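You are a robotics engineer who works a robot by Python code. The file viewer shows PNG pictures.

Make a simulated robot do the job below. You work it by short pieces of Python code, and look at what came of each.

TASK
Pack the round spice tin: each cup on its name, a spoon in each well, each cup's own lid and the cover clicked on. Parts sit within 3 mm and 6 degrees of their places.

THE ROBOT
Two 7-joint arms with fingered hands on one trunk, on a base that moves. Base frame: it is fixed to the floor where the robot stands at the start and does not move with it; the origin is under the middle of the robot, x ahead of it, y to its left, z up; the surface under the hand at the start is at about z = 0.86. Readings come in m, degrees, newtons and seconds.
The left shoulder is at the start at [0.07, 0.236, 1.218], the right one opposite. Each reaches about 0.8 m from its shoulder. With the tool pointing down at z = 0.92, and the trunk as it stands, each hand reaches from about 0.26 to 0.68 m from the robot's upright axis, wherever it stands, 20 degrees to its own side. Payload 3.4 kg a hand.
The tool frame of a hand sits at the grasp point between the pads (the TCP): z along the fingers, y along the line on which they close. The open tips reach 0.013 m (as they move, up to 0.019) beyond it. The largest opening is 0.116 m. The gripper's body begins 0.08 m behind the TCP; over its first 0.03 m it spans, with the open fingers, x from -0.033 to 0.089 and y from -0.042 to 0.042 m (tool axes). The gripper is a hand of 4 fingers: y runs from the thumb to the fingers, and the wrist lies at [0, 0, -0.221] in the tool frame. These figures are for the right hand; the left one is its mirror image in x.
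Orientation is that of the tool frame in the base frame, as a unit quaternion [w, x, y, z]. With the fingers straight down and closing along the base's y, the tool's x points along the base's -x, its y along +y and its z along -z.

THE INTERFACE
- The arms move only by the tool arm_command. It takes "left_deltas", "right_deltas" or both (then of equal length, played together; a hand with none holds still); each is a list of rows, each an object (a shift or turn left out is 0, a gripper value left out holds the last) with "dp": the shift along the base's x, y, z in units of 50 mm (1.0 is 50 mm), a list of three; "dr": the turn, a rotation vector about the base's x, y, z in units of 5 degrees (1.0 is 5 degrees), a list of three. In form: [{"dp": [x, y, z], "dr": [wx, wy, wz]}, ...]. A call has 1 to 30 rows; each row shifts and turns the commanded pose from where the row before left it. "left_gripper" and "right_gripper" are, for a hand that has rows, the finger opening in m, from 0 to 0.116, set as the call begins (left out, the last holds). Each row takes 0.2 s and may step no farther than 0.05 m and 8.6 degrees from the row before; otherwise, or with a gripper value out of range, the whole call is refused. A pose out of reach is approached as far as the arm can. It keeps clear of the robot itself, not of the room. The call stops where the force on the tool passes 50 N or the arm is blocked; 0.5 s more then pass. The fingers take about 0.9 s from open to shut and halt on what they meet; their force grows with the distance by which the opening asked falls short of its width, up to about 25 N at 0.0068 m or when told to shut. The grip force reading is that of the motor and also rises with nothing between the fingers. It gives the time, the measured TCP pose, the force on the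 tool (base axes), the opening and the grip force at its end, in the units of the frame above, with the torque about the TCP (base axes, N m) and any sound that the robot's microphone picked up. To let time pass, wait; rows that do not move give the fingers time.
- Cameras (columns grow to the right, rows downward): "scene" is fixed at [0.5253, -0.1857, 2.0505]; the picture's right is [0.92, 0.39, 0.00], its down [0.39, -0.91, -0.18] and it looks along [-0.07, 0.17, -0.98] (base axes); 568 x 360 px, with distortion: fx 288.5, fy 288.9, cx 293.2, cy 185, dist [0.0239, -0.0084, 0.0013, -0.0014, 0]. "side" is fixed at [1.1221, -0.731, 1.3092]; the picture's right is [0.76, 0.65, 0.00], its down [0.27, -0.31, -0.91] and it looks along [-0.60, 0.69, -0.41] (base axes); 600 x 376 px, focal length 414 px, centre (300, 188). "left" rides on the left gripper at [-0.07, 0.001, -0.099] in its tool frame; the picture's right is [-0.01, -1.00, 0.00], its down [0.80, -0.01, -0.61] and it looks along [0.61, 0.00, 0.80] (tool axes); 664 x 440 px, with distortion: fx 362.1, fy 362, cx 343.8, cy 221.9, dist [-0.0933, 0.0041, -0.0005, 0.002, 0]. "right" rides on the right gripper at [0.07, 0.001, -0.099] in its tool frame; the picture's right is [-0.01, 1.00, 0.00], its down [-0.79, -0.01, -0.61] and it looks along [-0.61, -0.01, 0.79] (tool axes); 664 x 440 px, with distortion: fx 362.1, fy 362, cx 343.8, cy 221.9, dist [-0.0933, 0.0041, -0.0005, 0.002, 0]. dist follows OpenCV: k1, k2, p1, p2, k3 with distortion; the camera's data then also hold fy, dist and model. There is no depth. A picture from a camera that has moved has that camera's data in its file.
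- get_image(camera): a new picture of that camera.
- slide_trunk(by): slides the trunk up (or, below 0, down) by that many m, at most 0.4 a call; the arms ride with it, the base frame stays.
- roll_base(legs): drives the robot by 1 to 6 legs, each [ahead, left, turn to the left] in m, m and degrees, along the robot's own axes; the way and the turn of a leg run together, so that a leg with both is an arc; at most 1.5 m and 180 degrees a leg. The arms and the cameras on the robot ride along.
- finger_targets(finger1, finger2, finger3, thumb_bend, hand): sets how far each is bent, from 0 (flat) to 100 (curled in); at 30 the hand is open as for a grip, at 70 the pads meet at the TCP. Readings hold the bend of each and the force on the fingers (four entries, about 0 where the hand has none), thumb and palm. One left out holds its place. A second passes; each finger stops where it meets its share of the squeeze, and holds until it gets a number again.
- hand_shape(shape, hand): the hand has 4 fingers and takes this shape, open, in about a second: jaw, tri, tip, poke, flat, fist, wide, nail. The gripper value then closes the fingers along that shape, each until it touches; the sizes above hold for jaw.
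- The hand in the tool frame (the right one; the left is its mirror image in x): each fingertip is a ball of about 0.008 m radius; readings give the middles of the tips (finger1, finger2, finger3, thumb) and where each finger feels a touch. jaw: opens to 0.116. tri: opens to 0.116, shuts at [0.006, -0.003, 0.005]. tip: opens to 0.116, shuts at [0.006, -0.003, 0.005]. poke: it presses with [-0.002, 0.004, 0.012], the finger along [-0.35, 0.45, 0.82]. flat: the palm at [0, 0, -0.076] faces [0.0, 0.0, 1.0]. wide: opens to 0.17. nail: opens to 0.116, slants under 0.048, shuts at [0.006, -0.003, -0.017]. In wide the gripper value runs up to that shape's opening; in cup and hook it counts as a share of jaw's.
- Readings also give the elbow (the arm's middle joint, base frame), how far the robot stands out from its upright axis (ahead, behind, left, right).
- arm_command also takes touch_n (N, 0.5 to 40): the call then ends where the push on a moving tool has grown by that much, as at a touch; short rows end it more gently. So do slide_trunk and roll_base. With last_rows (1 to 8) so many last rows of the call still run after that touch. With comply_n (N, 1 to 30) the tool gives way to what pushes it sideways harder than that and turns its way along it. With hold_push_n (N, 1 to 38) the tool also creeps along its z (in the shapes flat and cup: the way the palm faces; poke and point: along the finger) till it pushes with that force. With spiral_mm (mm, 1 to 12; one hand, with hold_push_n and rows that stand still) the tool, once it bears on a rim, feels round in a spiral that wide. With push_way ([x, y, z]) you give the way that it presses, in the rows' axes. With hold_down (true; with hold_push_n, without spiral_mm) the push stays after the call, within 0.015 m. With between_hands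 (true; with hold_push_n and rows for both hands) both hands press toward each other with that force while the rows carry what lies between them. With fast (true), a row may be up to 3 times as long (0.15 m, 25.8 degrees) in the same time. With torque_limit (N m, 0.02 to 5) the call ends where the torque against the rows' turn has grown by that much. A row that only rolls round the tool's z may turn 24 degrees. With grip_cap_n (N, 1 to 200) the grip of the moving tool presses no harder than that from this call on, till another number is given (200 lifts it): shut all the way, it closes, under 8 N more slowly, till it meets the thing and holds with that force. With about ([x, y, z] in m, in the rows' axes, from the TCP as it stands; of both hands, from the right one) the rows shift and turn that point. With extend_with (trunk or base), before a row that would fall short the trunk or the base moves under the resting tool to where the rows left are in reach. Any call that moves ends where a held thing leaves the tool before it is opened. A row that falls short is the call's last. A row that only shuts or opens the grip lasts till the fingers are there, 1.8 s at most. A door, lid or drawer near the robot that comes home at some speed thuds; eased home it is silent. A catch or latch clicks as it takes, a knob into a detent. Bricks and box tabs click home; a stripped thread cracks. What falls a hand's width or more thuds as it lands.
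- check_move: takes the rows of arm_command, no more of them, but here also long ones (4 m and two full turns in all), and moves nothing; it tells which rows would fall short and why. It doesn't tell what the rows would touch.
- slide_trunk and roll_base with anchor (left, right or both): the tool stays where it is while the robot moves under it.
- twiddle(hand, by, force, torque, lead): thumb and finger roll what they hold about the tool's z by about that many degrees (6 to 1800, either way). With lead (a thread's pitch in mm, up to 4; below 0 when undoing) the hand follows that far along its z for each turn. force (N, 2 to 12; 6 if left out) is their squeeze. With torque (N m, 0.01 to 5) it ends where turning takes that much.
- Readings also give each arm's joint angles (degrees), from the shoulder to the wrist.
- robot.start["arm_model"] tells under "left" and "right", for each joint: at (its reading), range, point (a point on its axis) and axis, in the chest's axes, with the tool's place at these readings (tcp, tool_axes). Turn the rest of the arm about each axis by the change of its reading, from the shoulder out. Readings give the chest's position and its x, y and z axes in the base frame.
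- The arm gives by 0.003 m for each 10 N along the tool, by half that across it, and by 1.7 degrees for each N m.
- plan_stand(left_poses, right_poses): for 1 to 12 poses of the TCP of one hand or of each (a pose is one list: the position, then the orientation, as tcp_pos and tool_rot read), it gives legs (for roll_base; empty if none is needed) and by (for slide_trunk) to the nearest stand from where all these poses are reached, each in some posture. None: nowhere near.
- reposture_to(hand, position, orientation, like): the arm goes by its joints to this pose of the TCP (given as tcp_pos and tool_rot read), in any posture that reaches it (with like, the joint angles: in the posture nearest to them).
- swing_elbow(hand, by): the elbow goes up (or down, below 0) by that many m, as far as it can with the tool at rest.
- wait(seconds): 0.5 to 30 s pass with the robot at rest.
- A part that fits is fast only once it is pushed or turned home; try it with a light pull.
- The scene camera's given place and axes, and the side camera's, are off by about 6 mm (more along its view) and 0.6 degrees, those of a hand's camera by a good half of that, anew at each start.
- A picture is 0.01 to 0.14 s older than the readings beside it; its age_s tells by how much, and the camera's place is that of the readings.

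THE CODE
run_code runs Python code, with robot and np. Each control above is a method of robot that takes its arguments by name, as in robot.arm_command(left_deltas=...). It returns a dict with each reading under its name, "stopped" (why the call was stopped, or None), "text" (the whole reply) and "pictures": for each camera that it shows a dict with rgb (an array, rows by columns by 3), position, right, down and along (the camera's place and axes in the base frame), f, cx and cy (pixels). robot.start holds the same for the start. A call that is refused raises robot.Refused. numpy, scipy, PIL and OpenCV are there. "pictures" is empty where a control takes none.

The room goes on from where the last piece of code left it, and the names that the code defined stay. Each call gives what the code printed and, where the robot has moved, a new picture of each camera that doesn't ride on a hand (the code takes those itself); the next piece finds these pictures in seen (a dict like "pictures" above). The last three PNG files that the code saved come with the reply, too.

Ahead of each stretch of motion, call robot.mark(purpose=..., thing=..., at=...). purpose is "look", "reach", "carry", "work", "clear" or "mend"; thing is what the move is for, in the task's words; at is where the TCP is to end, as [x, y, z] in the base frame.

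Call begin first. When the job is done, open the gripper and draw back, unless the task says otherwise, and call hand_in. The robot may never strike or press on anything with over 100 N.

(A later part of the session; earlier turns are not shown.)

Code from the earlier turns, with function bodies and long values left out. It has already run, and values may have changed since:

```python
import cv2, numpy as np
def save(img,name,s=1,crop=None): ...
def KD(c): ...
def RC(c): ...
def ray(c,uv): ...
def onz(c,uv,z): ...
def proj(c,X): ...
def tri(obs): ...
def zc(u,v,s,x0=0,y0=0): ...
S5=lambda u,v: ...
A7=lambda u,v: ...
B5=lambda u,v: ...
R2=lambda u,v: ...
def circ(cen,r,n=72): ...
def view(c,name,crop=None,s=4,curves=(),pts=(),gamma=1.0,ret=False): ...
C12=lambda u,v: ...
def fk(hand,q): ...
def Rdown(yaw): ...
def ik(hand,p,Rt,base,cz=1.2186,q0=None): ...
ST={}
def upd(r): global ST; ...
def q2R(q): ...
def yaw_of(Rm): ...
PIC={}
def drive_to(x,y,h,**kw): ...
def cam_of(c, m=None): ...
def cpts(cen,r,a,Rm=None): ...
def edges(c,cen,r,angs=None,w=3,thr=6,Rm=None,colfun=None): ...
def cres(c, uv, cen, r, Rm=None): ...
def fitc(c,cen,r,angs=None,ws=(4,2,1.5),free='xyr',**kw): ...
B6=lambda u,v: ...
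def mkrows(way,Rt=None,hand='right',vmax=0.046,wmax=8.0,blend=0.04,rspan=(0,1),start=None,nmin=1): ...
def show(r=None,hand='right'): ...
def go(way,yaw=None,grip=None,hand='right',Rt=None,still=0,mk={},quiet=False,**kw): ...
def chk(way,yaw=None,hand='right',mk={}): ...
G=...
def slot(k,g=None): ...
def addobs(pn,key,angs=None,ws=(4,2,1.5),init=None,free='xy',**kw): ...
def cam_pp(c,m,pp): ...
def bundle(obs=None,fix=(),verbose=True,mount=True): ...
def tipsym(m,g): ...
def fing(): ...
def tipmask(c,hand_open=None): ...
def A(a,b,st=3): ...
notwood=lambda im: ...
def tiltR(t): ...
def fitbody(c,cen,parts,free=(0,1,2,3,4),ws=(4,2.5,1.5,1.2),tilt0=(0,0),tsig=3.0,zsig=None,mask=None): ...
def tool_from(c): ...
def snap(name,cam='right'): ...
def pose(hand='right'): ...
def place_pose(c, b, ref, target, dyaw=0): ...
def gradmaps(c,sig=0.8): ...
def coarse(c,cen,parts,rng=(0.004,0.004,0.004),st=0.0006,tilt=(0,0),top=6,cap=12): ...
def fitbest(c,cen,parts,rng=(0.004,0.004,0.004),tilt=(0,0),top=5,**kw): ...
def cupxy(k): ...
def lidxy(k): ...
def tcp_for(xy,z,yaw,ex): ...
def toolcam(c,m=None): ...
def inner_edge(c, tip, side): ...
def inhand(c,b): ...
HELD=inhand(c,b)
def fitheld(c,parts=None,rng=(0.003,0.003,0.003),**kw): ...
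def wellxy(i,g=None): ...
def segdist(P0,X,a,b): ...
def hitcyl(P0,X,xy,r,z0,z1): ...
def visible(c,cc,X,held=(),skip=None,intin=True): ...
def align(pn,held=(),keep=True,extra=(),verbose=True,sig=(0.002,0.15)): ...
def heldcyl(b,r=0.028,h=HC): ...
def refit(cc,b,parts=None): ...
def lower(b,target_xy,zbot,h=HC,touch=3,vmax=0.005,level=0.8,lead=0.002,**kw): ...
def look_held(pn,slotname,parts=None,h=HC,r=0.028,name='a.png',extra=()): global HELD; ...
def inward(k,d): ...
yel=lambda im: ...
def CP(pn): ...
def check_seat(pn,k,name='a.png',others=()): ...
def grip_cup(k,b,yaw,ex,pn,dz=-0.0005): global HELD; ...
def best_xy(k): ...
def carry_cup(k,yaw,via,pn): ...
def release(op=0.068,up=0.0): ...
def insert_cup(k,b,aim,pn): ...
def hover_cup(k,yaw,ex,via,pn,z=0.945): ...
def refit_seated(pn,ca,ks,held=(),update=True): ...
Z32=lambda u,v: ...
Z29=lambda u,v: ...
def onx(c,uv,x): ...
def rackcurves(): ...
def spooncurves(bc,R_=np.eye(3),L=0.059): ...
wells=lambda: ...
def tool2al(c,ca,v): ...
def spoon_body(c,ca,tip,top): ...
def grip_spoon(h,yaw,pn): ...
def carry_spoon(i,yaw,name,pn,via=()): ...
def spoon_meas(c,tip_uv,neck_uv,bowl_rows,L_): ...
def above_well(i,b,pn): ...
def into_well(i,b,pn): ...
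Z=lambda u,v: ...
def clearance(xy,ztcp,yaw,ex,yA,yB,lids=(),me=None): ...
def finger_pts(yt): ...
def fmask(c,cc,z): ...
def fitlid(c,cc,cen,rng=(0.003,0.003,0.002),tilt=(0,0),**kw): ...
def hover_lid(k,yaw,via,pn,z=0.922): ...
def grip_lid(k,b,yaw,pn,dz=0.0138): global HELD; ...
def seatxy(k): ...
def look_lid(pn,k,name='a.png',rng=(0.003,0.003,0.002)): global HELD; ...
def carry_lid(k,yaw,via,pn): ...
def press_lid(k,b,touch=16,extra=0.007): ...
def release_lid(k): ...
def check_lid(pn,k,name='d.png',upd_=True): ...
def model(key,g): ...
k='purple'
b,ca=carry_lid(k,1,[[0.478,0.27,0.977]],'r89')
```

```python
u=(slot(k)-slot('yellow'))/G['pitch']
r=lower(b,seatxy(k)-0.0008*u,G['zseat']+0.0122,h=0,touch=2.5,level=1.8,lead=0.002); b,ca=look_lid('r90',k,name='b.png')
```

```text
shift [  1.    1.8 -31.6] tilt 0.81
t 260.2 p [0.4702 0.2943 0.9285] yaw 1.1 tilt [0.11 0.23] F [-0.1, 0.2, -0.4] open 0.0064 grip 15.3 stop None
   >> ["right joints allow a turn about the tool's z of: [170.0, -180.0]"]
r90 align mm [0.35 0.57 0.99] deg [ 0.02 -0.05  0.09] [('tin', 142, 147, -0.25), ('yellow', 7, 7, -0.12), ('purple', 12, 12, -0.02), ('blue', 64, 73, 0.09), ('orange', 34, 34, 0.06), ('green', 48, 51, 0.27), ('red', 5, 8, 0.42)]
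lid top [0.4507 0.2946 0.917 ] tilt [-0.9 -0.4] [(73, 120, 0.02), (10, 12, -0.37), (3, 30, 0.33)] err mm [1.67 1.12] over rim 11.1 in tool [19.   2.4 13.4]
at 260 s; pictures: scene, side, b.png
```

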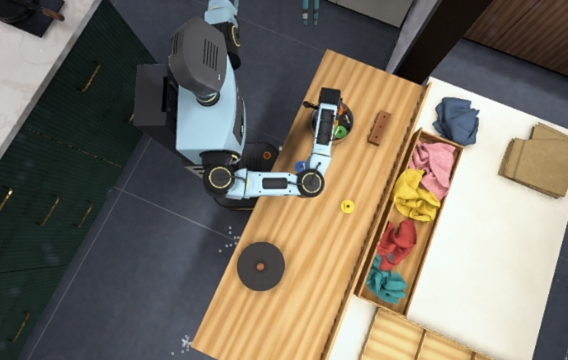

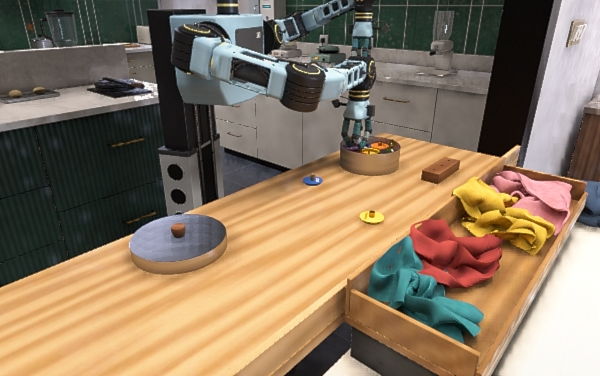

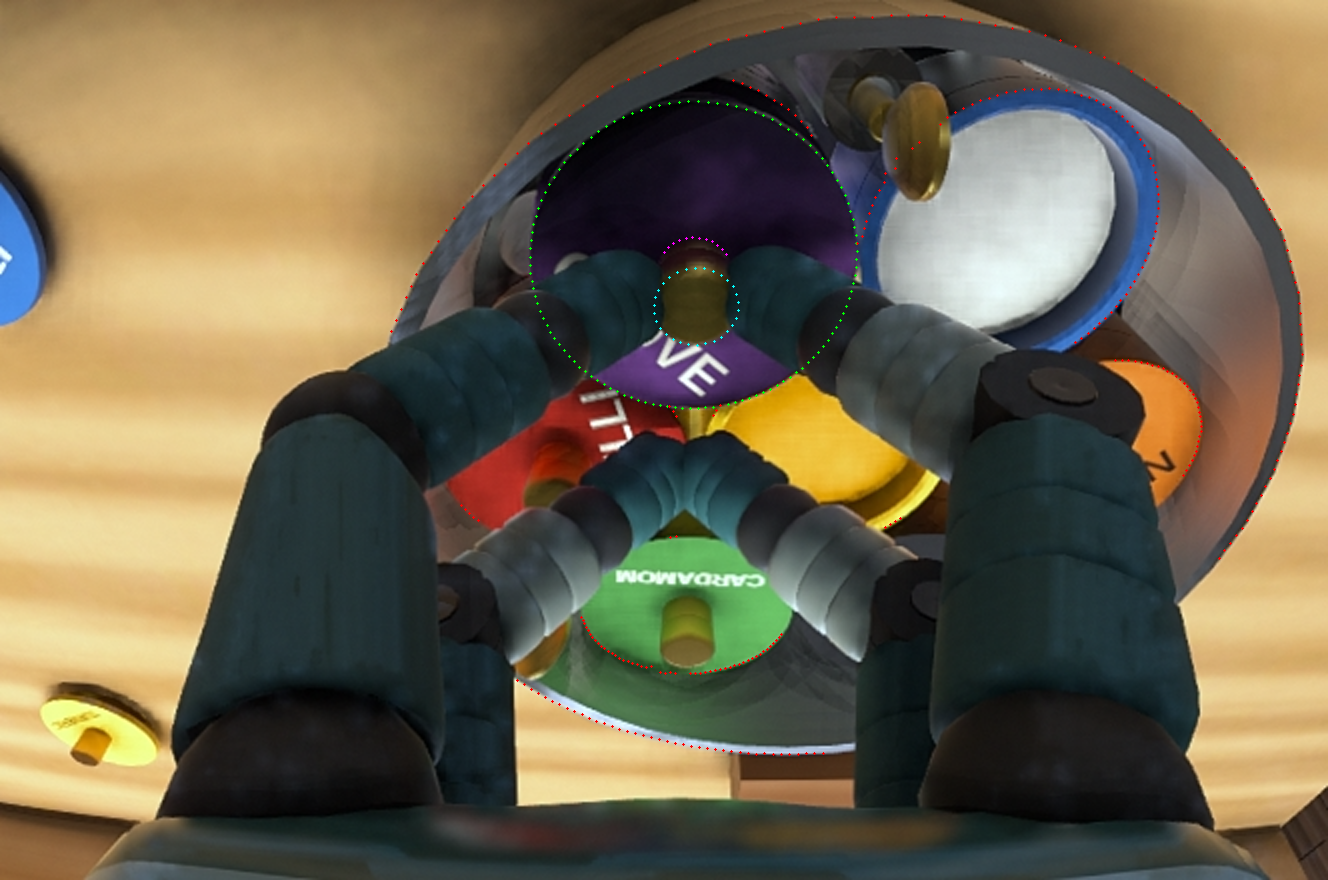

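```python
r=press_lid(k,b); print(r.get('heard'))
b,ca=look_lid('r91',k,name='b.png'); print('off slot',((b['top'][:2]-slot(k))*1e3).round(1))
```

```text
t 262.8 p [0.4679 0.294  0.921 ] yaw 1.1 tilt [-0.12  0.34] F [-0.7, -1.2, 1.7] open 0.0067 grip 14.6 stop stopped in row 9 (right hand): the force on the tool changed by as much as was asked; the commanded pose now lies on the row's line, as far along as the tool got
   >> ["right joints allow a turn about the tool's z of: [170.0, -180.0]", 'heard: snap', "stopped in row 9 (right hand): the force on the tool changed by as much as was asked; the commanded pose now lies on the row's line, as far along as the tool got"]
[0.0, 0.01, 0.03]
tips [[0.0192, 0.0127, 0.004], [-0.0188, 0.0047, 0.0034], [-0.0193, -0.0053, 0.0033], [0.0174, -0.0101, 0.0034]] bend [67.0, 71.0, 72.0, 67.0] ff [14.7, 0.0, 0.0, 0.0, 16.6, 0.1] [('right_touch', [[0.0177, 0.0088, 0.0041], None, None, [0.0184, -0.005, 0.0038]])]
snap
r91 align mm [ 1.45 -0.77  0.08] deg [-0.01  0.02  0.03] [('tin', 105, 125, -0.28), ('yellow', 6, 6, -0.09), ('blue', 58, 62, 0.02), ('orange', 24, 24, 0.12), ('black', 19, 20, 0.42), ('green', 71, 75, 0.18), ('red', 4, 6, 0.18)]
lid top [0.4489 0.294  0.9088] tilt [-0.7 -0. ] [(65, 120, 0.01), (10, 12, -0.33), (6, 30, -0.35)] err mm [-0.15  0.48] over rim 2.9 in tool [19.   2.2 13.2]
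off slot [-0.4 -1.8]
at 263 s; pictures: scene, side, b.png
```

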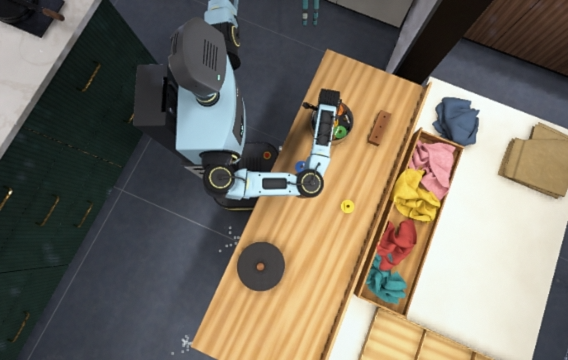

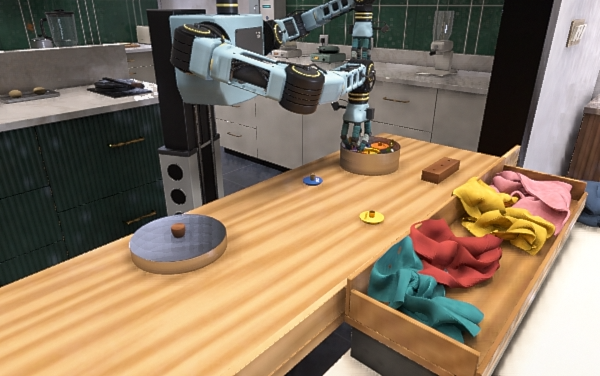

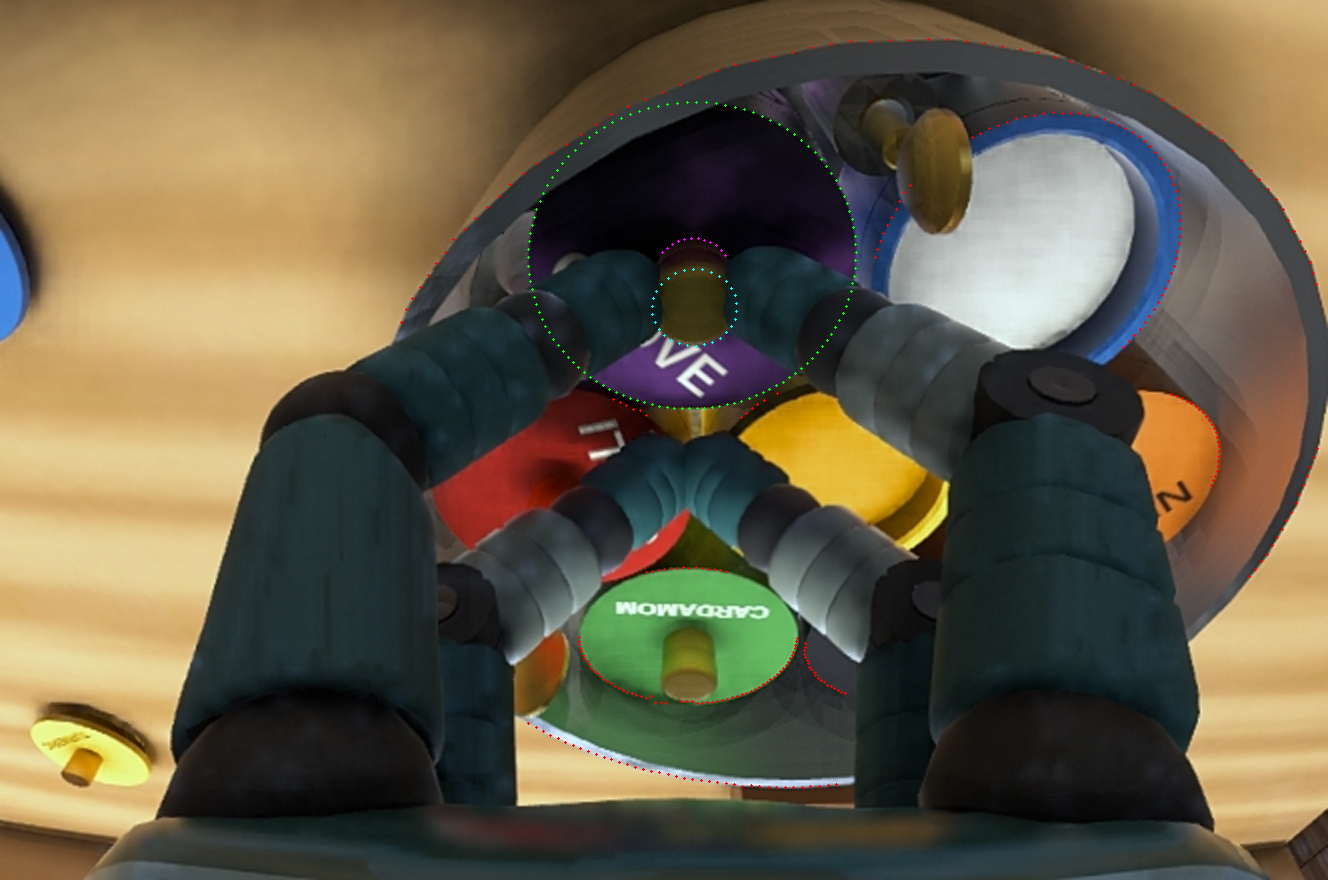

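```python
robot.mark(purpose='work',thing='the clove cup (centre it on its name)',at=(pose()[0]+[0.0003,0.0013,0.0006]).tolist())
r=upd(robot.arm_command(right_deltas=[dict(dp=[0.0003/0.05,0.0013/0.05,0.0006/0.05])],touch_n=4)); show(r)
b,ca=look_lid('r92',k,name='b.png'); print('off slot',((b['top'][:2]-slot(k))*1e3).round(1))
```

```text
t 263.4 p [0.4671 0.294  0.9201] yaw 1.1 tilt [-0.12  0.23] F [-0.9, -2.2, 2.0] open 0.0067 grip 15.4 stop None
   >> ["right joints allow a turn about the tool's z of: [170.0, -180.0]"]
r92 align mm [1.14 0.8  0.34] deg [0.01 0.02 0.  ] [('tin', 110, 129, -0.41), ('yellow', 6, 6, -0.07), ('blue', 60, 64, 0.04), ('orange', 31, 31, 0.09), ('black', 15, 15, 0.44), ('green', 68, 74, 0.15), ('red', 13, 15, 0.36)]
lid top [0.449  0.2944 0.9085] tilt [ 0.7 -1.1] [(67, 120, 0.02), (6, 12, -0.69), (10, 30, 0.17)] err mm [-0.04  0.94] over rim 2.6 in tool [19.   2.  13.5]
off slot [-0.3 -1.3]
at 263 s; pictures: scene, side, b.png
```

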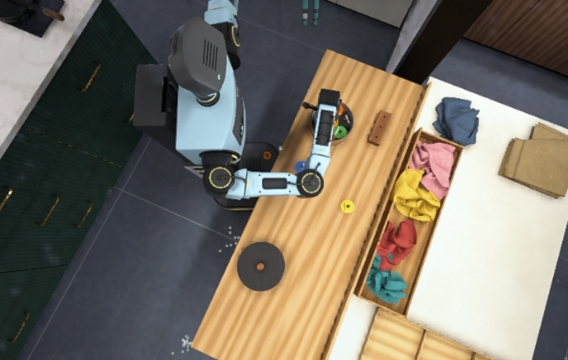

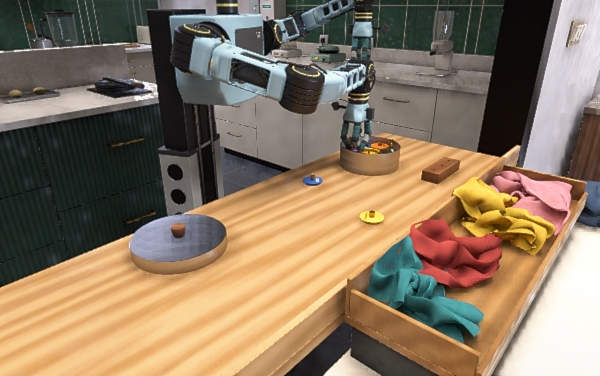

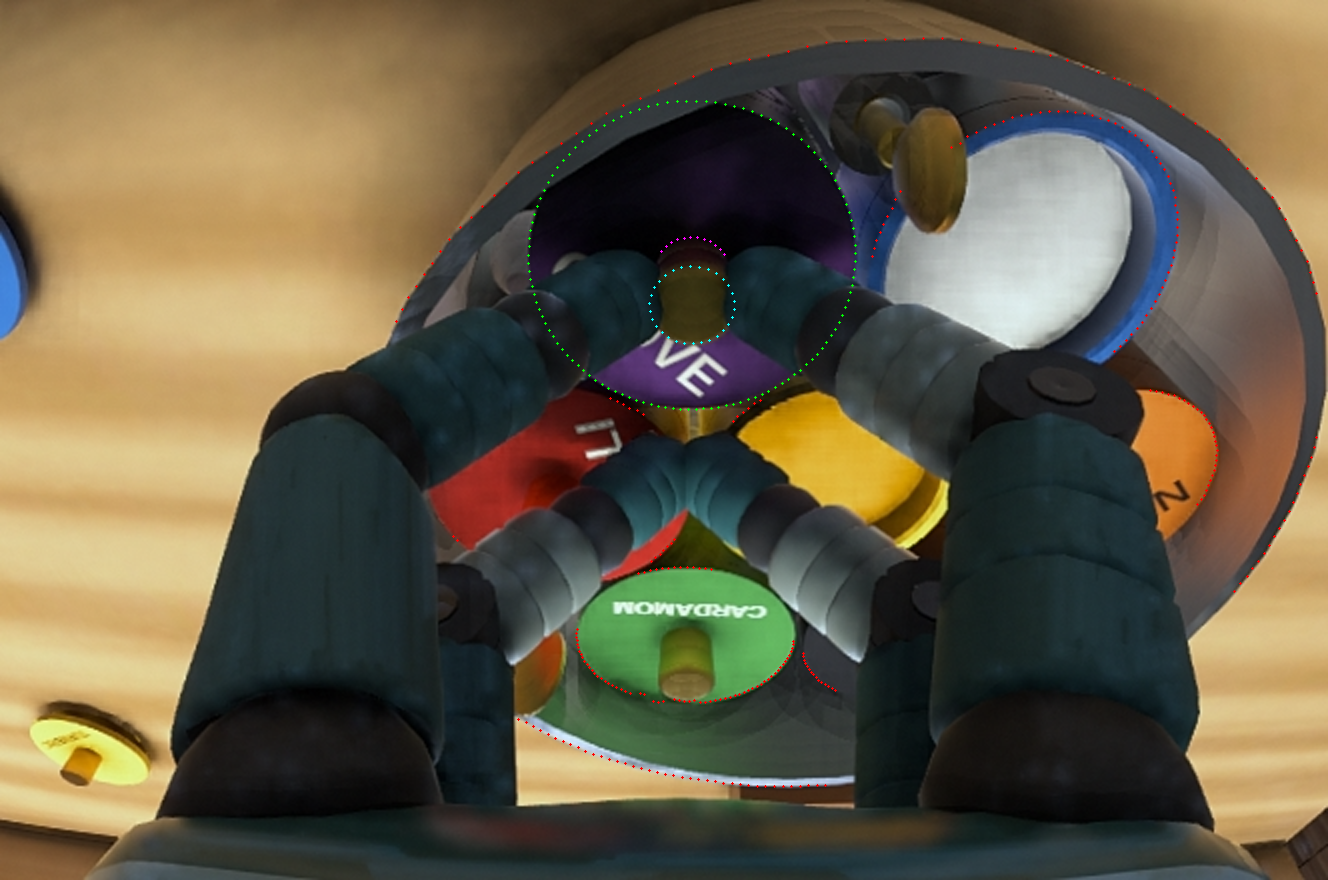

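```python
release_lid('purple'); check_lid('r93','purple')
b=hover_lid('blue',-3,[[0.474,0.19,0.975]],'r94')
```

```text
t 264.4 p [0.4685 0.2928 0.9232] yaw 1.0 tilt [-0.    0.34] F [-0.5, -0.1, -0.4] open 0.0161 grip 0.1 stop None
   >> ["right joints allow a turn about the tool's z of: [170.0, -180.0]"]
purple lid at [0.4492 0.2954 0.9084] off mm [-0.1 -0.3] over rim 2.5 tilt [ 0.3 -1.2] [(68, 120, -0.01), (4, 12, -0.72), (16, 30, 0.36)]
t 266.5 p [0.4763 0.1002 0.9212] yaw -3.0 tilt [ 0.23 -0.12] F [0.4, -0.4, -0.2] open 0.0158 grip 0.0 stop None
   >> ["right joints allow a turn about the tool's z of: [160.0, -190.0]"]
[67.8, 46.8, -82.4, 127.3, 72.4, -92.2, 16.3]
[0.4554 0.1014 0.8707] [ 0.1 -1. ] [(93, 120, -0.0), (10, 12, -0.46), (24, 30, 0.31)] 0.78
at 266 s; pictures: scene, side, d.png, a.png
```

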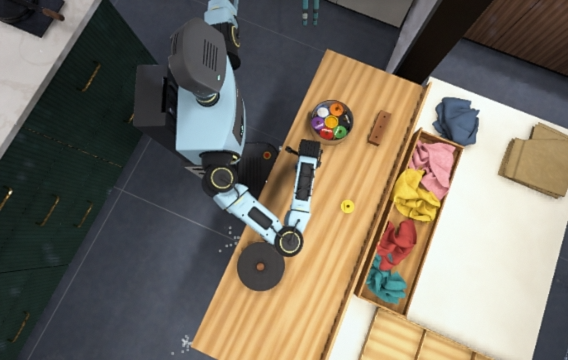

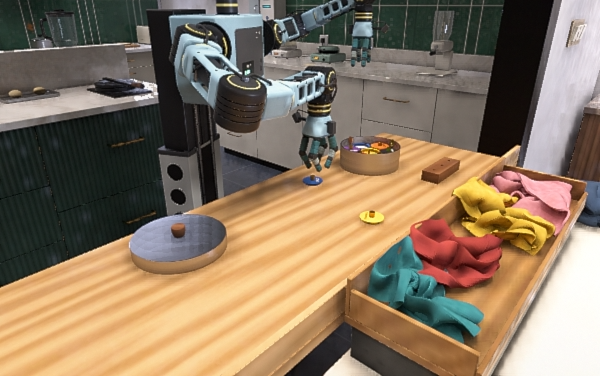

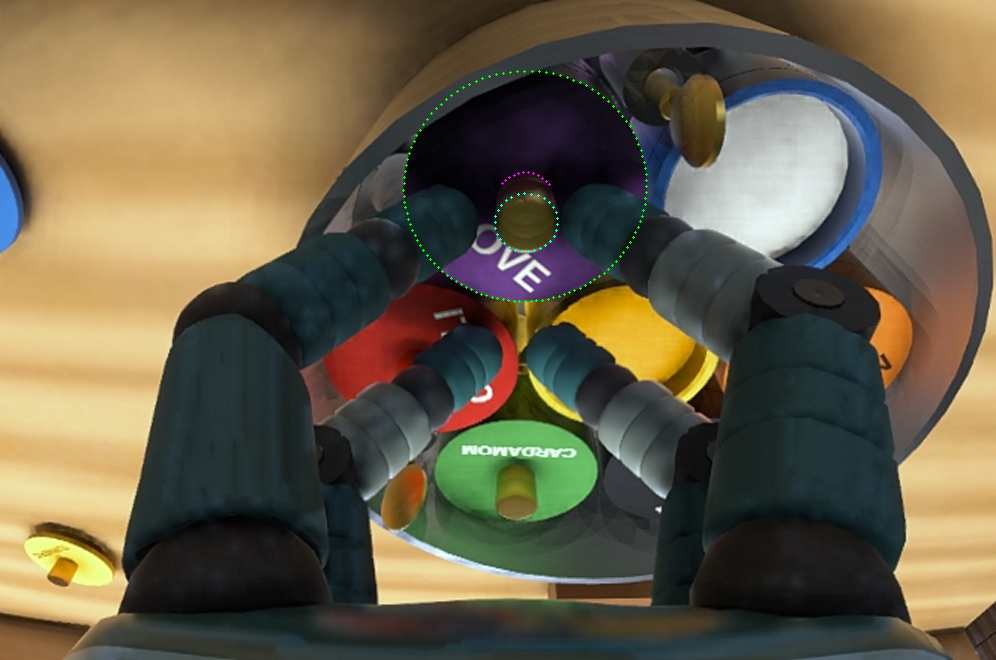

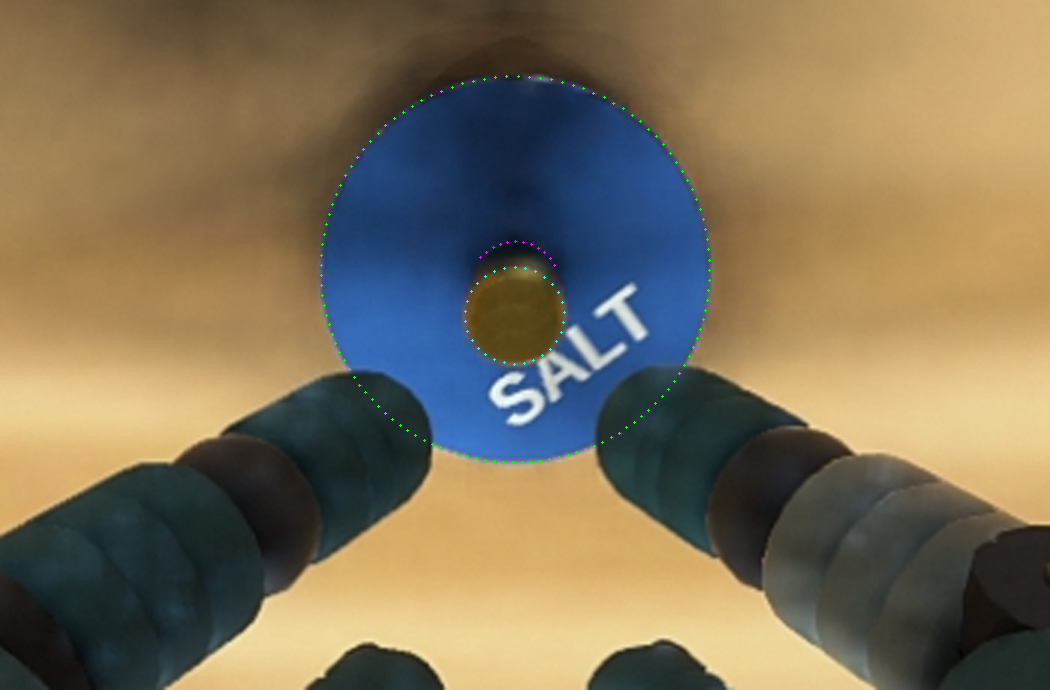

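```python
k='blue'; b=grip_lid(k,b,-3,'r95',dz=0.015)
```

```text
t 267.4 p [0.4737 0.0999 0.8832] yaw -3.2 tilt [-0.23  0.01] F [-0.1, 0.3, 1.8] open 0.0251 grip 0.1 stop None
   >> ["right joints allow a turn about the tool's z of: [170.0, -190.0]"]
in tool [18.3  0.6 13.4] [(72, 120, 0.0), (2, 12, -0.79), (13, 30, 0.67)]
t 268.9 p [0.4741 0.0997 0.884 ] yaw -3.2 tilt [-0.11  0.  ] F [0.3, 0.3, 0.1] open 0.0045 grip 15.2 stop None
tips [[0.0188, 0.0128, 0.0048], [-0.0191, 0.0043, 0.0032], [-0.0191, -0.006, 0.0037], [0.0178, -0.012, 0.0034]] bend [67.0, 72.0, 71.0, 67.0] ff [9.9, 0.0, 0.0, 0.0, 10.1, 0.1] [('right_touch', [[0.0191, 0.007, 0.0052], None, None, [0.0183, -0.0057, 0.0045]])]
held [18.8  0.6 14.5] [-0.5 -1.9] [(89, 120, -0.01), (3, 12, -0.88), (7, 30, 0.71)]
at 269 s; pictures: scene, side, b.png, c.png
```

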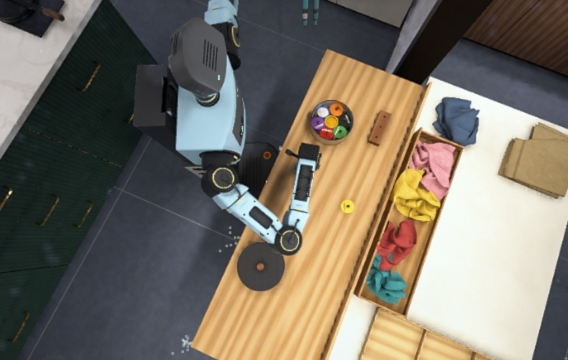

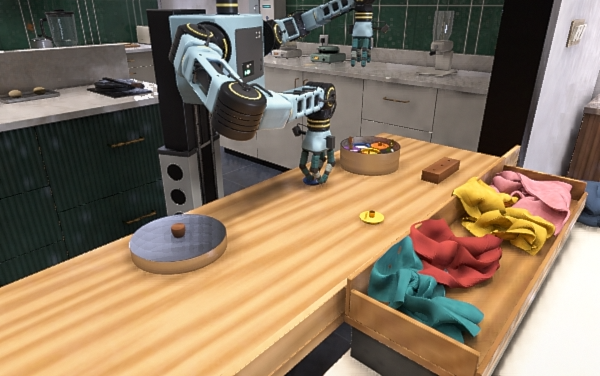

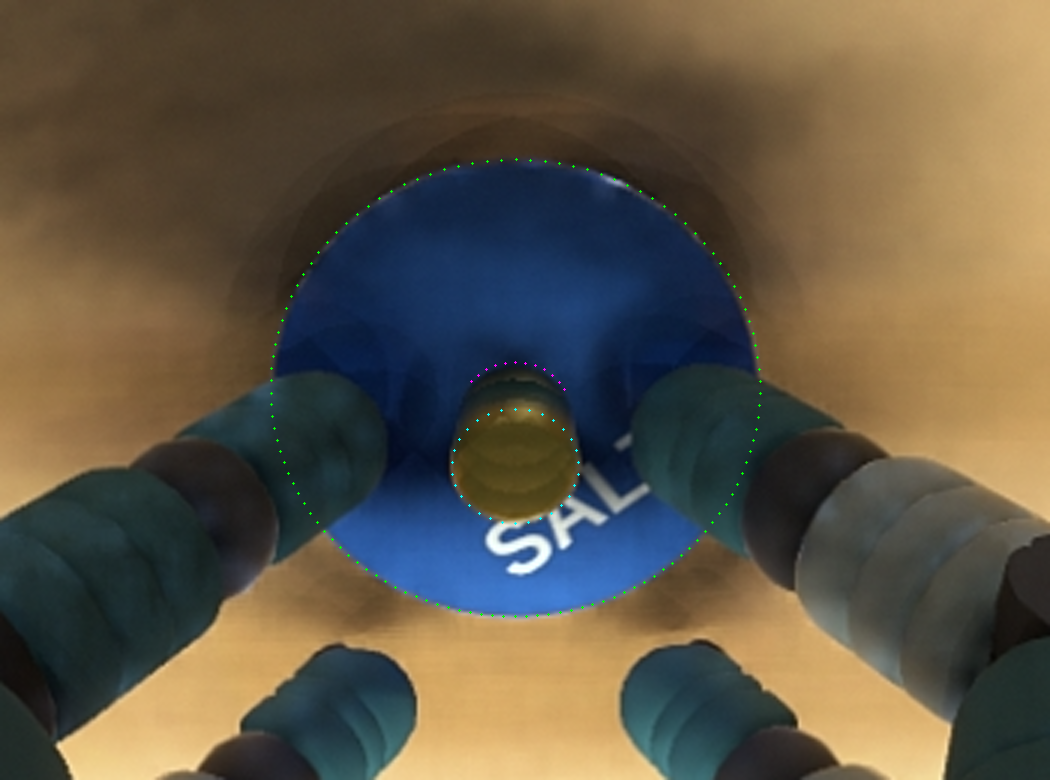

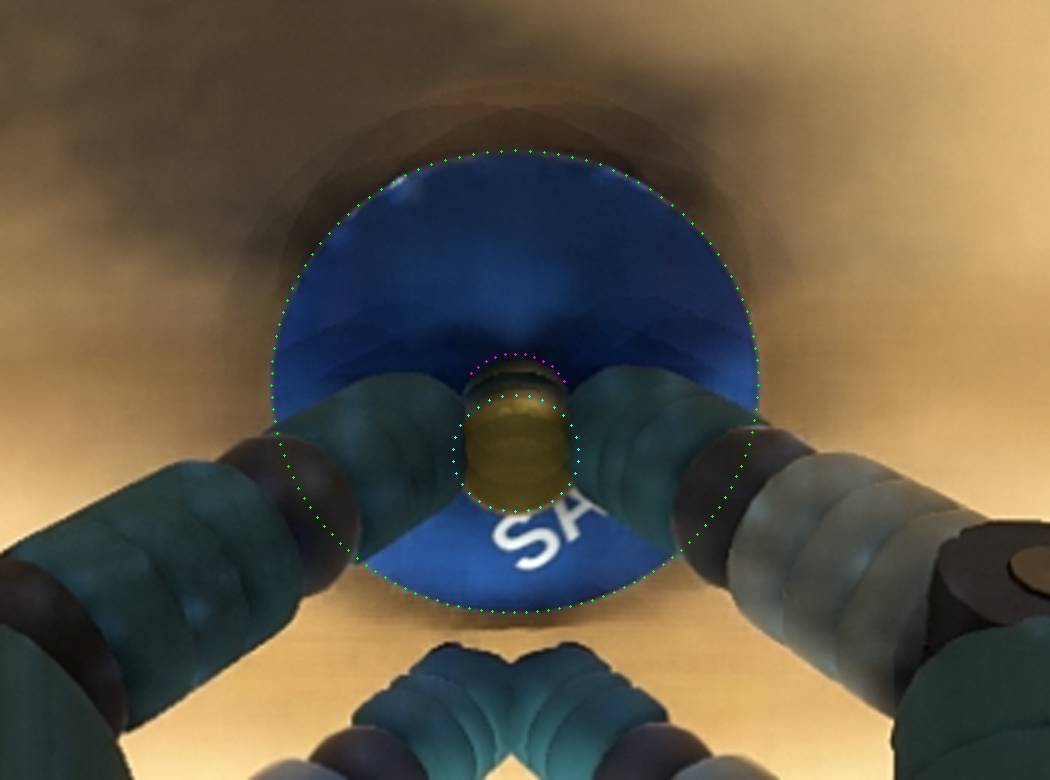

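```python
b,ca=carry_lid(k,-3,[[0.469,0.335,0.977]],'r96'); print(ST['right_joint angles'])
```

```text
t 271.4 p [0.4712 0.3529 0.9617] yaw -3.4 tilt [0. 0.] F [0.4, 0.0, -0.2] open 0.0052 grip 15.4 stop None
   >> ["right joints allow a turn about the tool's z of: [170.0, -180.0]"]
tips [[0.0194, 0.0132, 0.0046], [-0.0185, 0.0032, 0.0046], [-0.0191, -0.006, 0.0037], [0.0185, -0.0114, 0.0039]] bend [67.0, 72.0, 71.0, 67.0] ff [14.4, 0.0, 0.0, 0.0, 14.4, 0.1] [('right_touch', [[0.0187, 0.0082, 0.0042], None, None, [0.0184, -0.0062, 0.0039]])]
r96 align mm [ 0.46  1.71 -0.07] deg [-0.02 -0.06 -0.01] [('tin', 122, 122, -0.07), ('yellow', 9, 9, -0.39), ('blue', 25, 26, 0.09), ('purple', 61, 75, 0.08), ('orange', 16, 16, 0.36), ('black', 10, 10, -0.12), ('green', 9, 9, -0.4), ('red', 30, 30, 0.09)]
lid top [0.4521 0.3542 0.9486] tilt [-2.3 -1.1] [(88, 120, 0.01), (7, 12, -0.39), (9, 30, 0.08)] err mm [2.65 0.89] over rim 42.7 in tool [18.3  0.8 14.1]
[78.0, -7.1, -81.1, 67.8, 74.9, -94.8, 10.9]
at 271 s; pictures: scene, side, a.png
```

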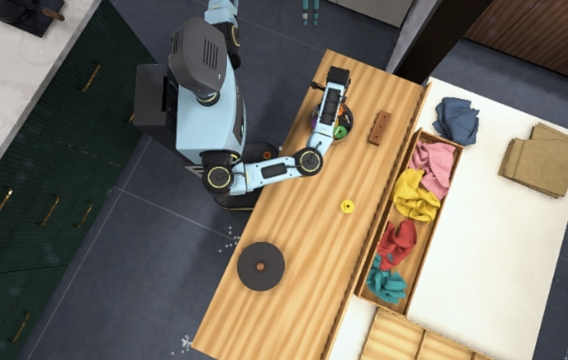

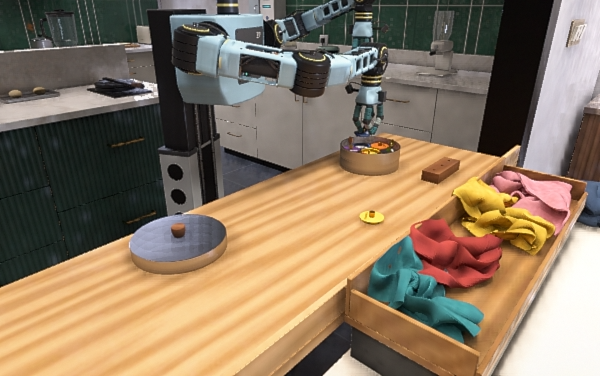

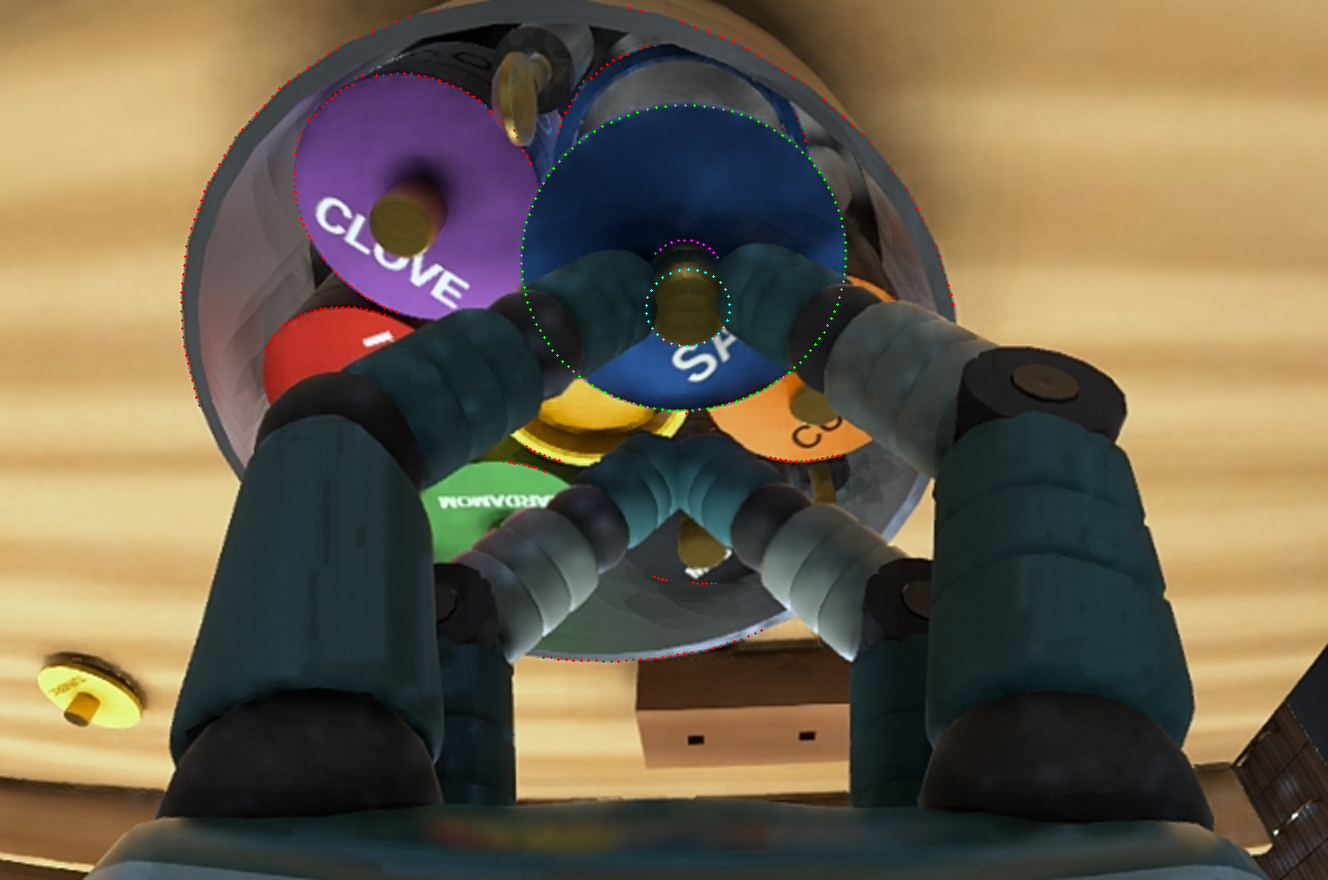

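```python
u=(slot(k)-slot('yellow'))/G['pitch']
b['tilt']=b['tilt']*0.5; b['R']=tiltR(b['tilt'])
r=lower(b,seatxy(k)-0.0006*u,G['zseat']+0.0122,h=0,touch=2.5,level=0.8,lead=0.002); b,ca=look_lid('r97',k,name='b.png')
```

```text
shift [ -2.   -1.5 -30.8] tilt 1.28
t 273.6 p [0.4684 0.3539 0.9305] yaw -3.4 tilt [-0.2   1.04] F [0.1, -0.1, -0.3] open 0.0051 grip 14.7 stop None
   >> ["right joints allow a turn about the tool's z of: [170.0, -180.0]"]
r97 align mm [ 1.   -0.46  0.99] deg [-0.03  0.09 -0.15] [('tin', 135, 138, -0.07), ('yellow', 7, 7, -0.59), ('purple', 57, 66, 0.06), ('black', 30, 37, 0.31), ('green', 28, 28, 0.19)]
lid top [0.4494 0.3534 0.9194] tilt [0.7 2.3] [(69, 120, -0.0), (5, 12, -0.31), (11, 30, -0.05)] err mm [-0.05  0.06] over rim 13.5 in tool [19.   0.1 11.6]
at 274 s; pictures: scene, side, b.png
```

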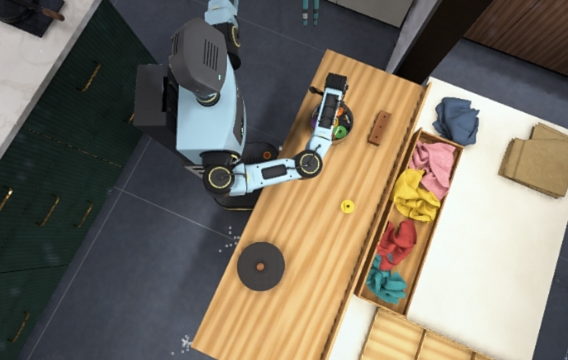

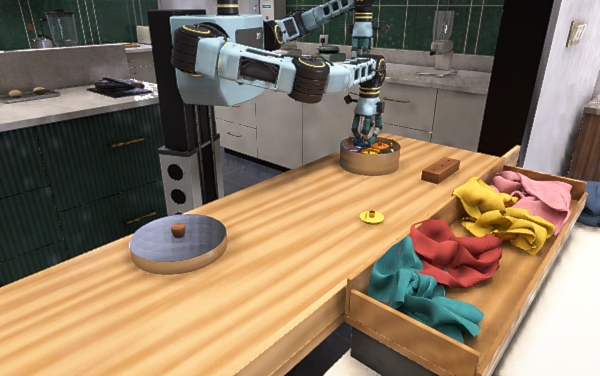

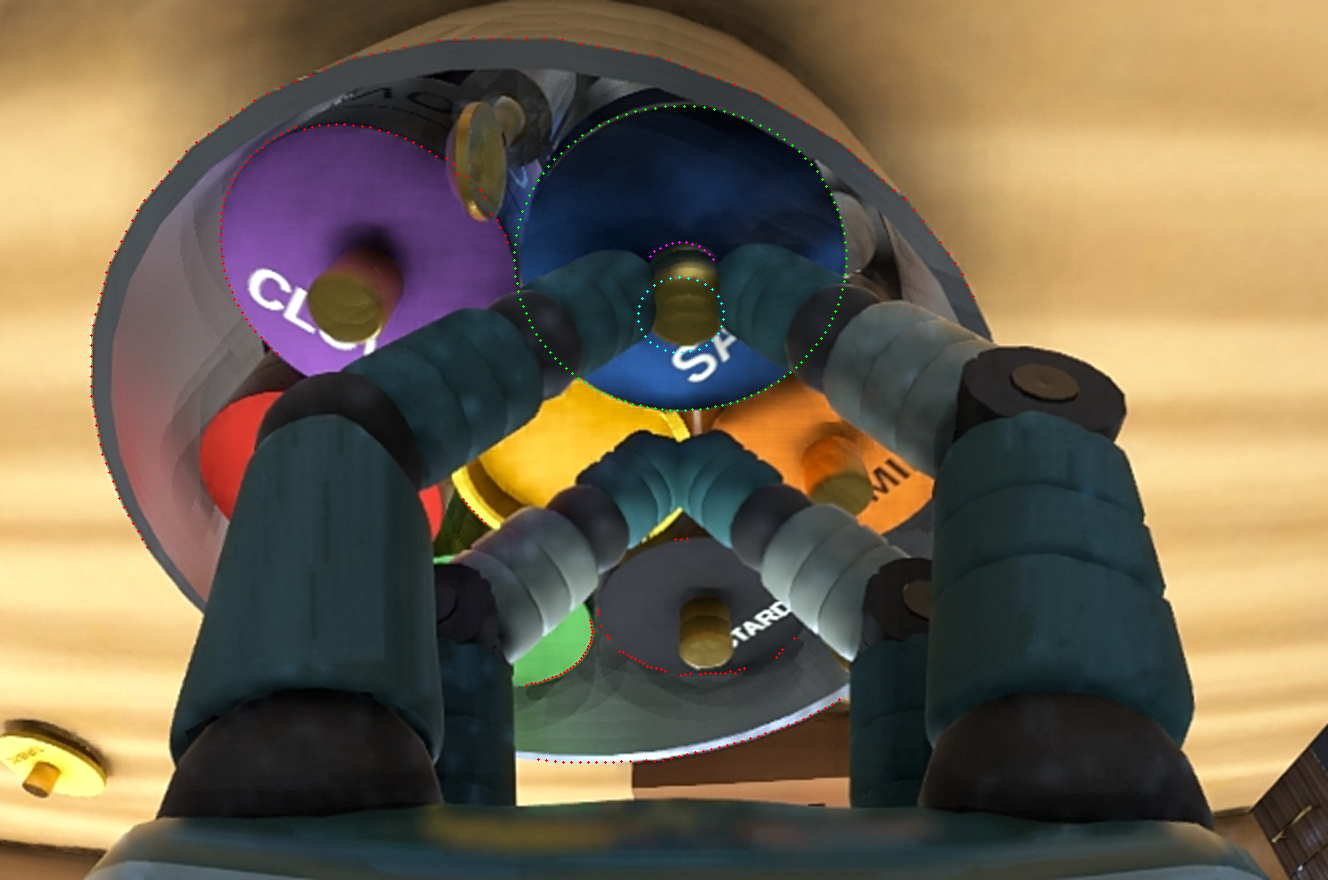

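```python
c=PIC['r97']; HELD=(np.array([0.0186,0.0007,0.0138]),HELD[1])
T,M=tool2al(c,ca,HELD[0]); print(T,((T[:2]-seatxy(k))*1e3).round(2)); b['top']=T
assert np.linalg.norm(T[:2]-seatxy(k))<0.002
HELD=(HELD[0],c['Rt'].T@np.eye(3))
r=press_lid(k,b); print(r.get('heard'))
b,ca=look_lid('r98',k,name='b.png'); print('off slot',((b['top'][:2]-slot(k))*1e3).round(1))
```

```text
[0.4498 0.3539 0.9172] [0.38 0.63]
t 276.2 p [0.4674 0.3534 0.9223] yaw -3.2 tilt [-0.77  1.28] F [0.6, -0.1, 2.7] open 0.0057 grip 15.2 stop stopped in row 9 (right hand): the force on the tool changed by as much as was asked; the commanded pose now lies on the row's line, as far along as the tool got
   >> ["right joints allow a turn about the tool's z of: [170.0, -180.0]", 'heard: snap', "stopped in row 9 (right hand): the force on the tool changed by as much as was asked; the commanded pose now lies on the row's line, as far along as the tool got"]
[-0.02, 0.02, -0.02]
tips [[0.0194, 0.0117, 0.0034], [-0.0185, 0.0032, 0.0046], [-0.0191, -0.006, 0.0037], [0.0185, -0.0114, 0.0039]] bend [67.0, 72.0, 71.0, 67.0] ff [16.3, 0.0, 0.0, 0.0, 18.7, 0.1] [('right_touch', [[0.0181, 0.0077, 0.0039], None, None, [0.0183, -0.0063, 0.0056]])]
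snap
r98 align mm [1.05 0.46 0.76] deg [-0.    0.11 -0.14] [('tin', 116, 118, -0.08), ('yellow', 18, 21, -0.0), ('purple', 47, 61, 0.08), ('orange', 4, 7, -0.66), ('black', 44, 57, 0.29), ('green', 34, 34, 0.2)]
lid top [0.449  0.3535 0.9092] tilt [ 0.5 -0.4] [(69, 120, -0.0), (11, 12, -0.38), (7, 30, 0.11)] err mm [-0.46  0.22] over rim 3.3 in tool [18.2  0.8 13.7]
off slot [-1.   0.2]
at 276 s; pictures: scene, side, b.png
```

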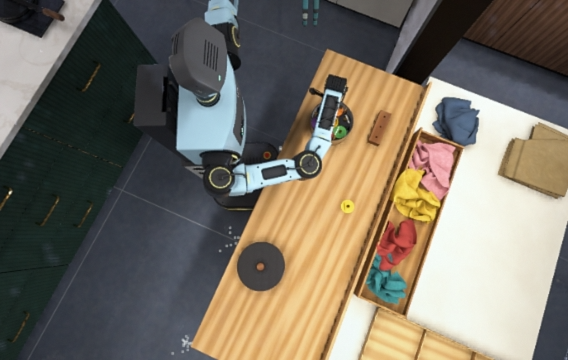

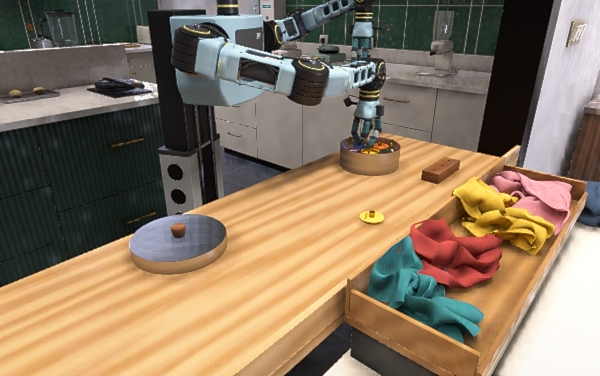

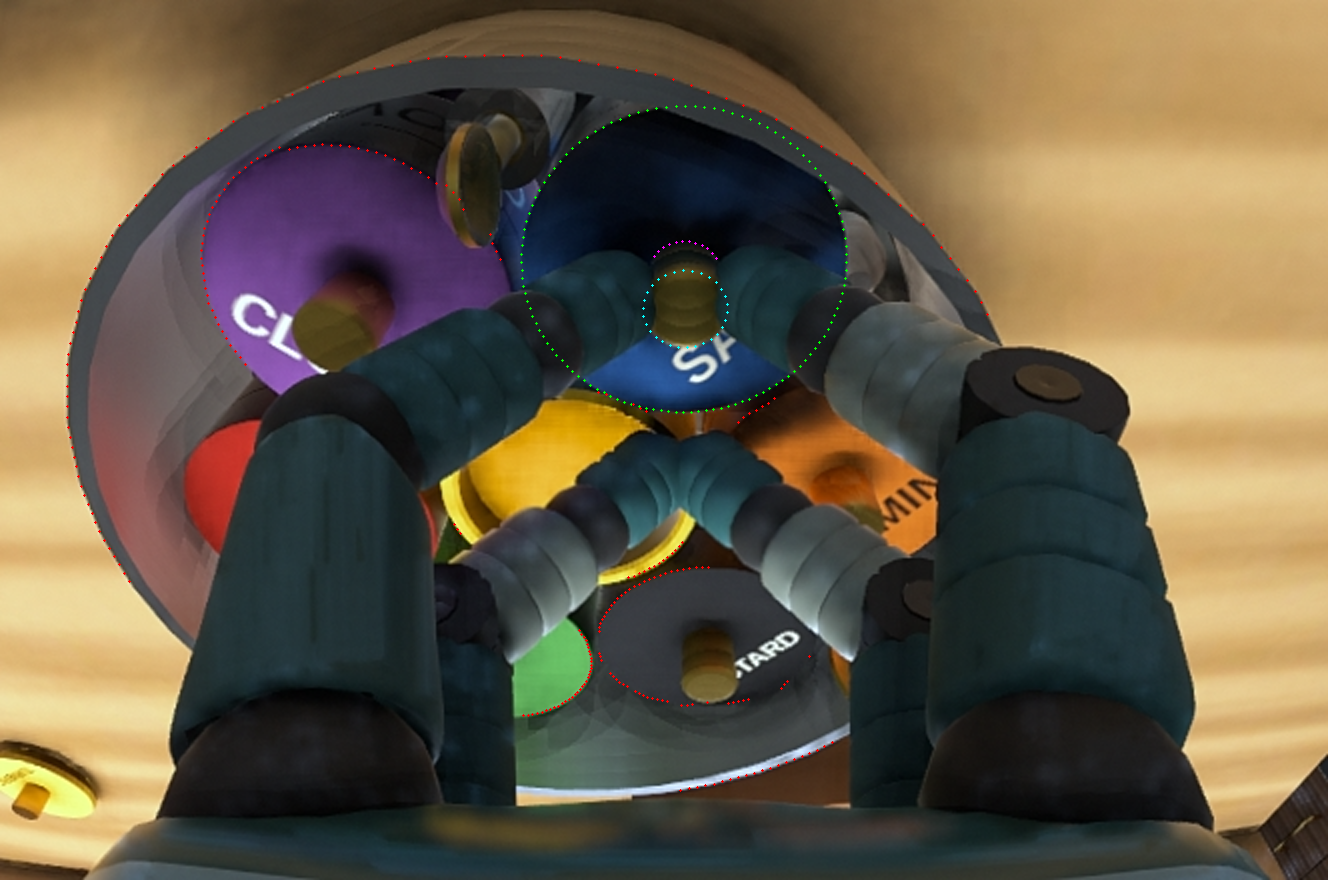

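```python
release_lid('blue'); check_lid('r99','blue')
b=hover_lid('yellow',-20,[[0.635,0.135,0.975]],'r100')
```

```text
t 277.2 p [0.4673 0.3524 0.9227] yaw -3.3 tilt [-0.54  1.28] F [0.3, -0.4, -0.1] open 0.0189 grip 0.1 stop None
   >> ["right joints allow a turn about the tool's z of: [170.0, -180.0]"]
blue lid at [0.449  0.3535 0.9092] off mm [-1.   0.2] over rim 3.3 tilt [ 0.1 -0.3] [(70, 120, 0.0), (9, 12, -0.58), (15, 30, 0.21)]
t 281.0 p [0.717  0.0162 0.9205] yaw -19.7 tilt [ 0.23 -0.04] F [0.0, -0.7, -0.3] open 0.0184 grip 0.0 stop None
   >> ["right joints allow a turn about the tool's z of: [190.0, -150.0]"]
[71.3, 50.3, -75.4, 82.4, 78.0, -88.2, -15.3]
[0.6966 0.0212 0.8694] [ 0.1 -0.2] [(95, 120, -0.0), (8, 12, 0.18), (18, 30, -0.11)] 0.75
at 281 s; pictures: scene, side, d.png, a.png
```

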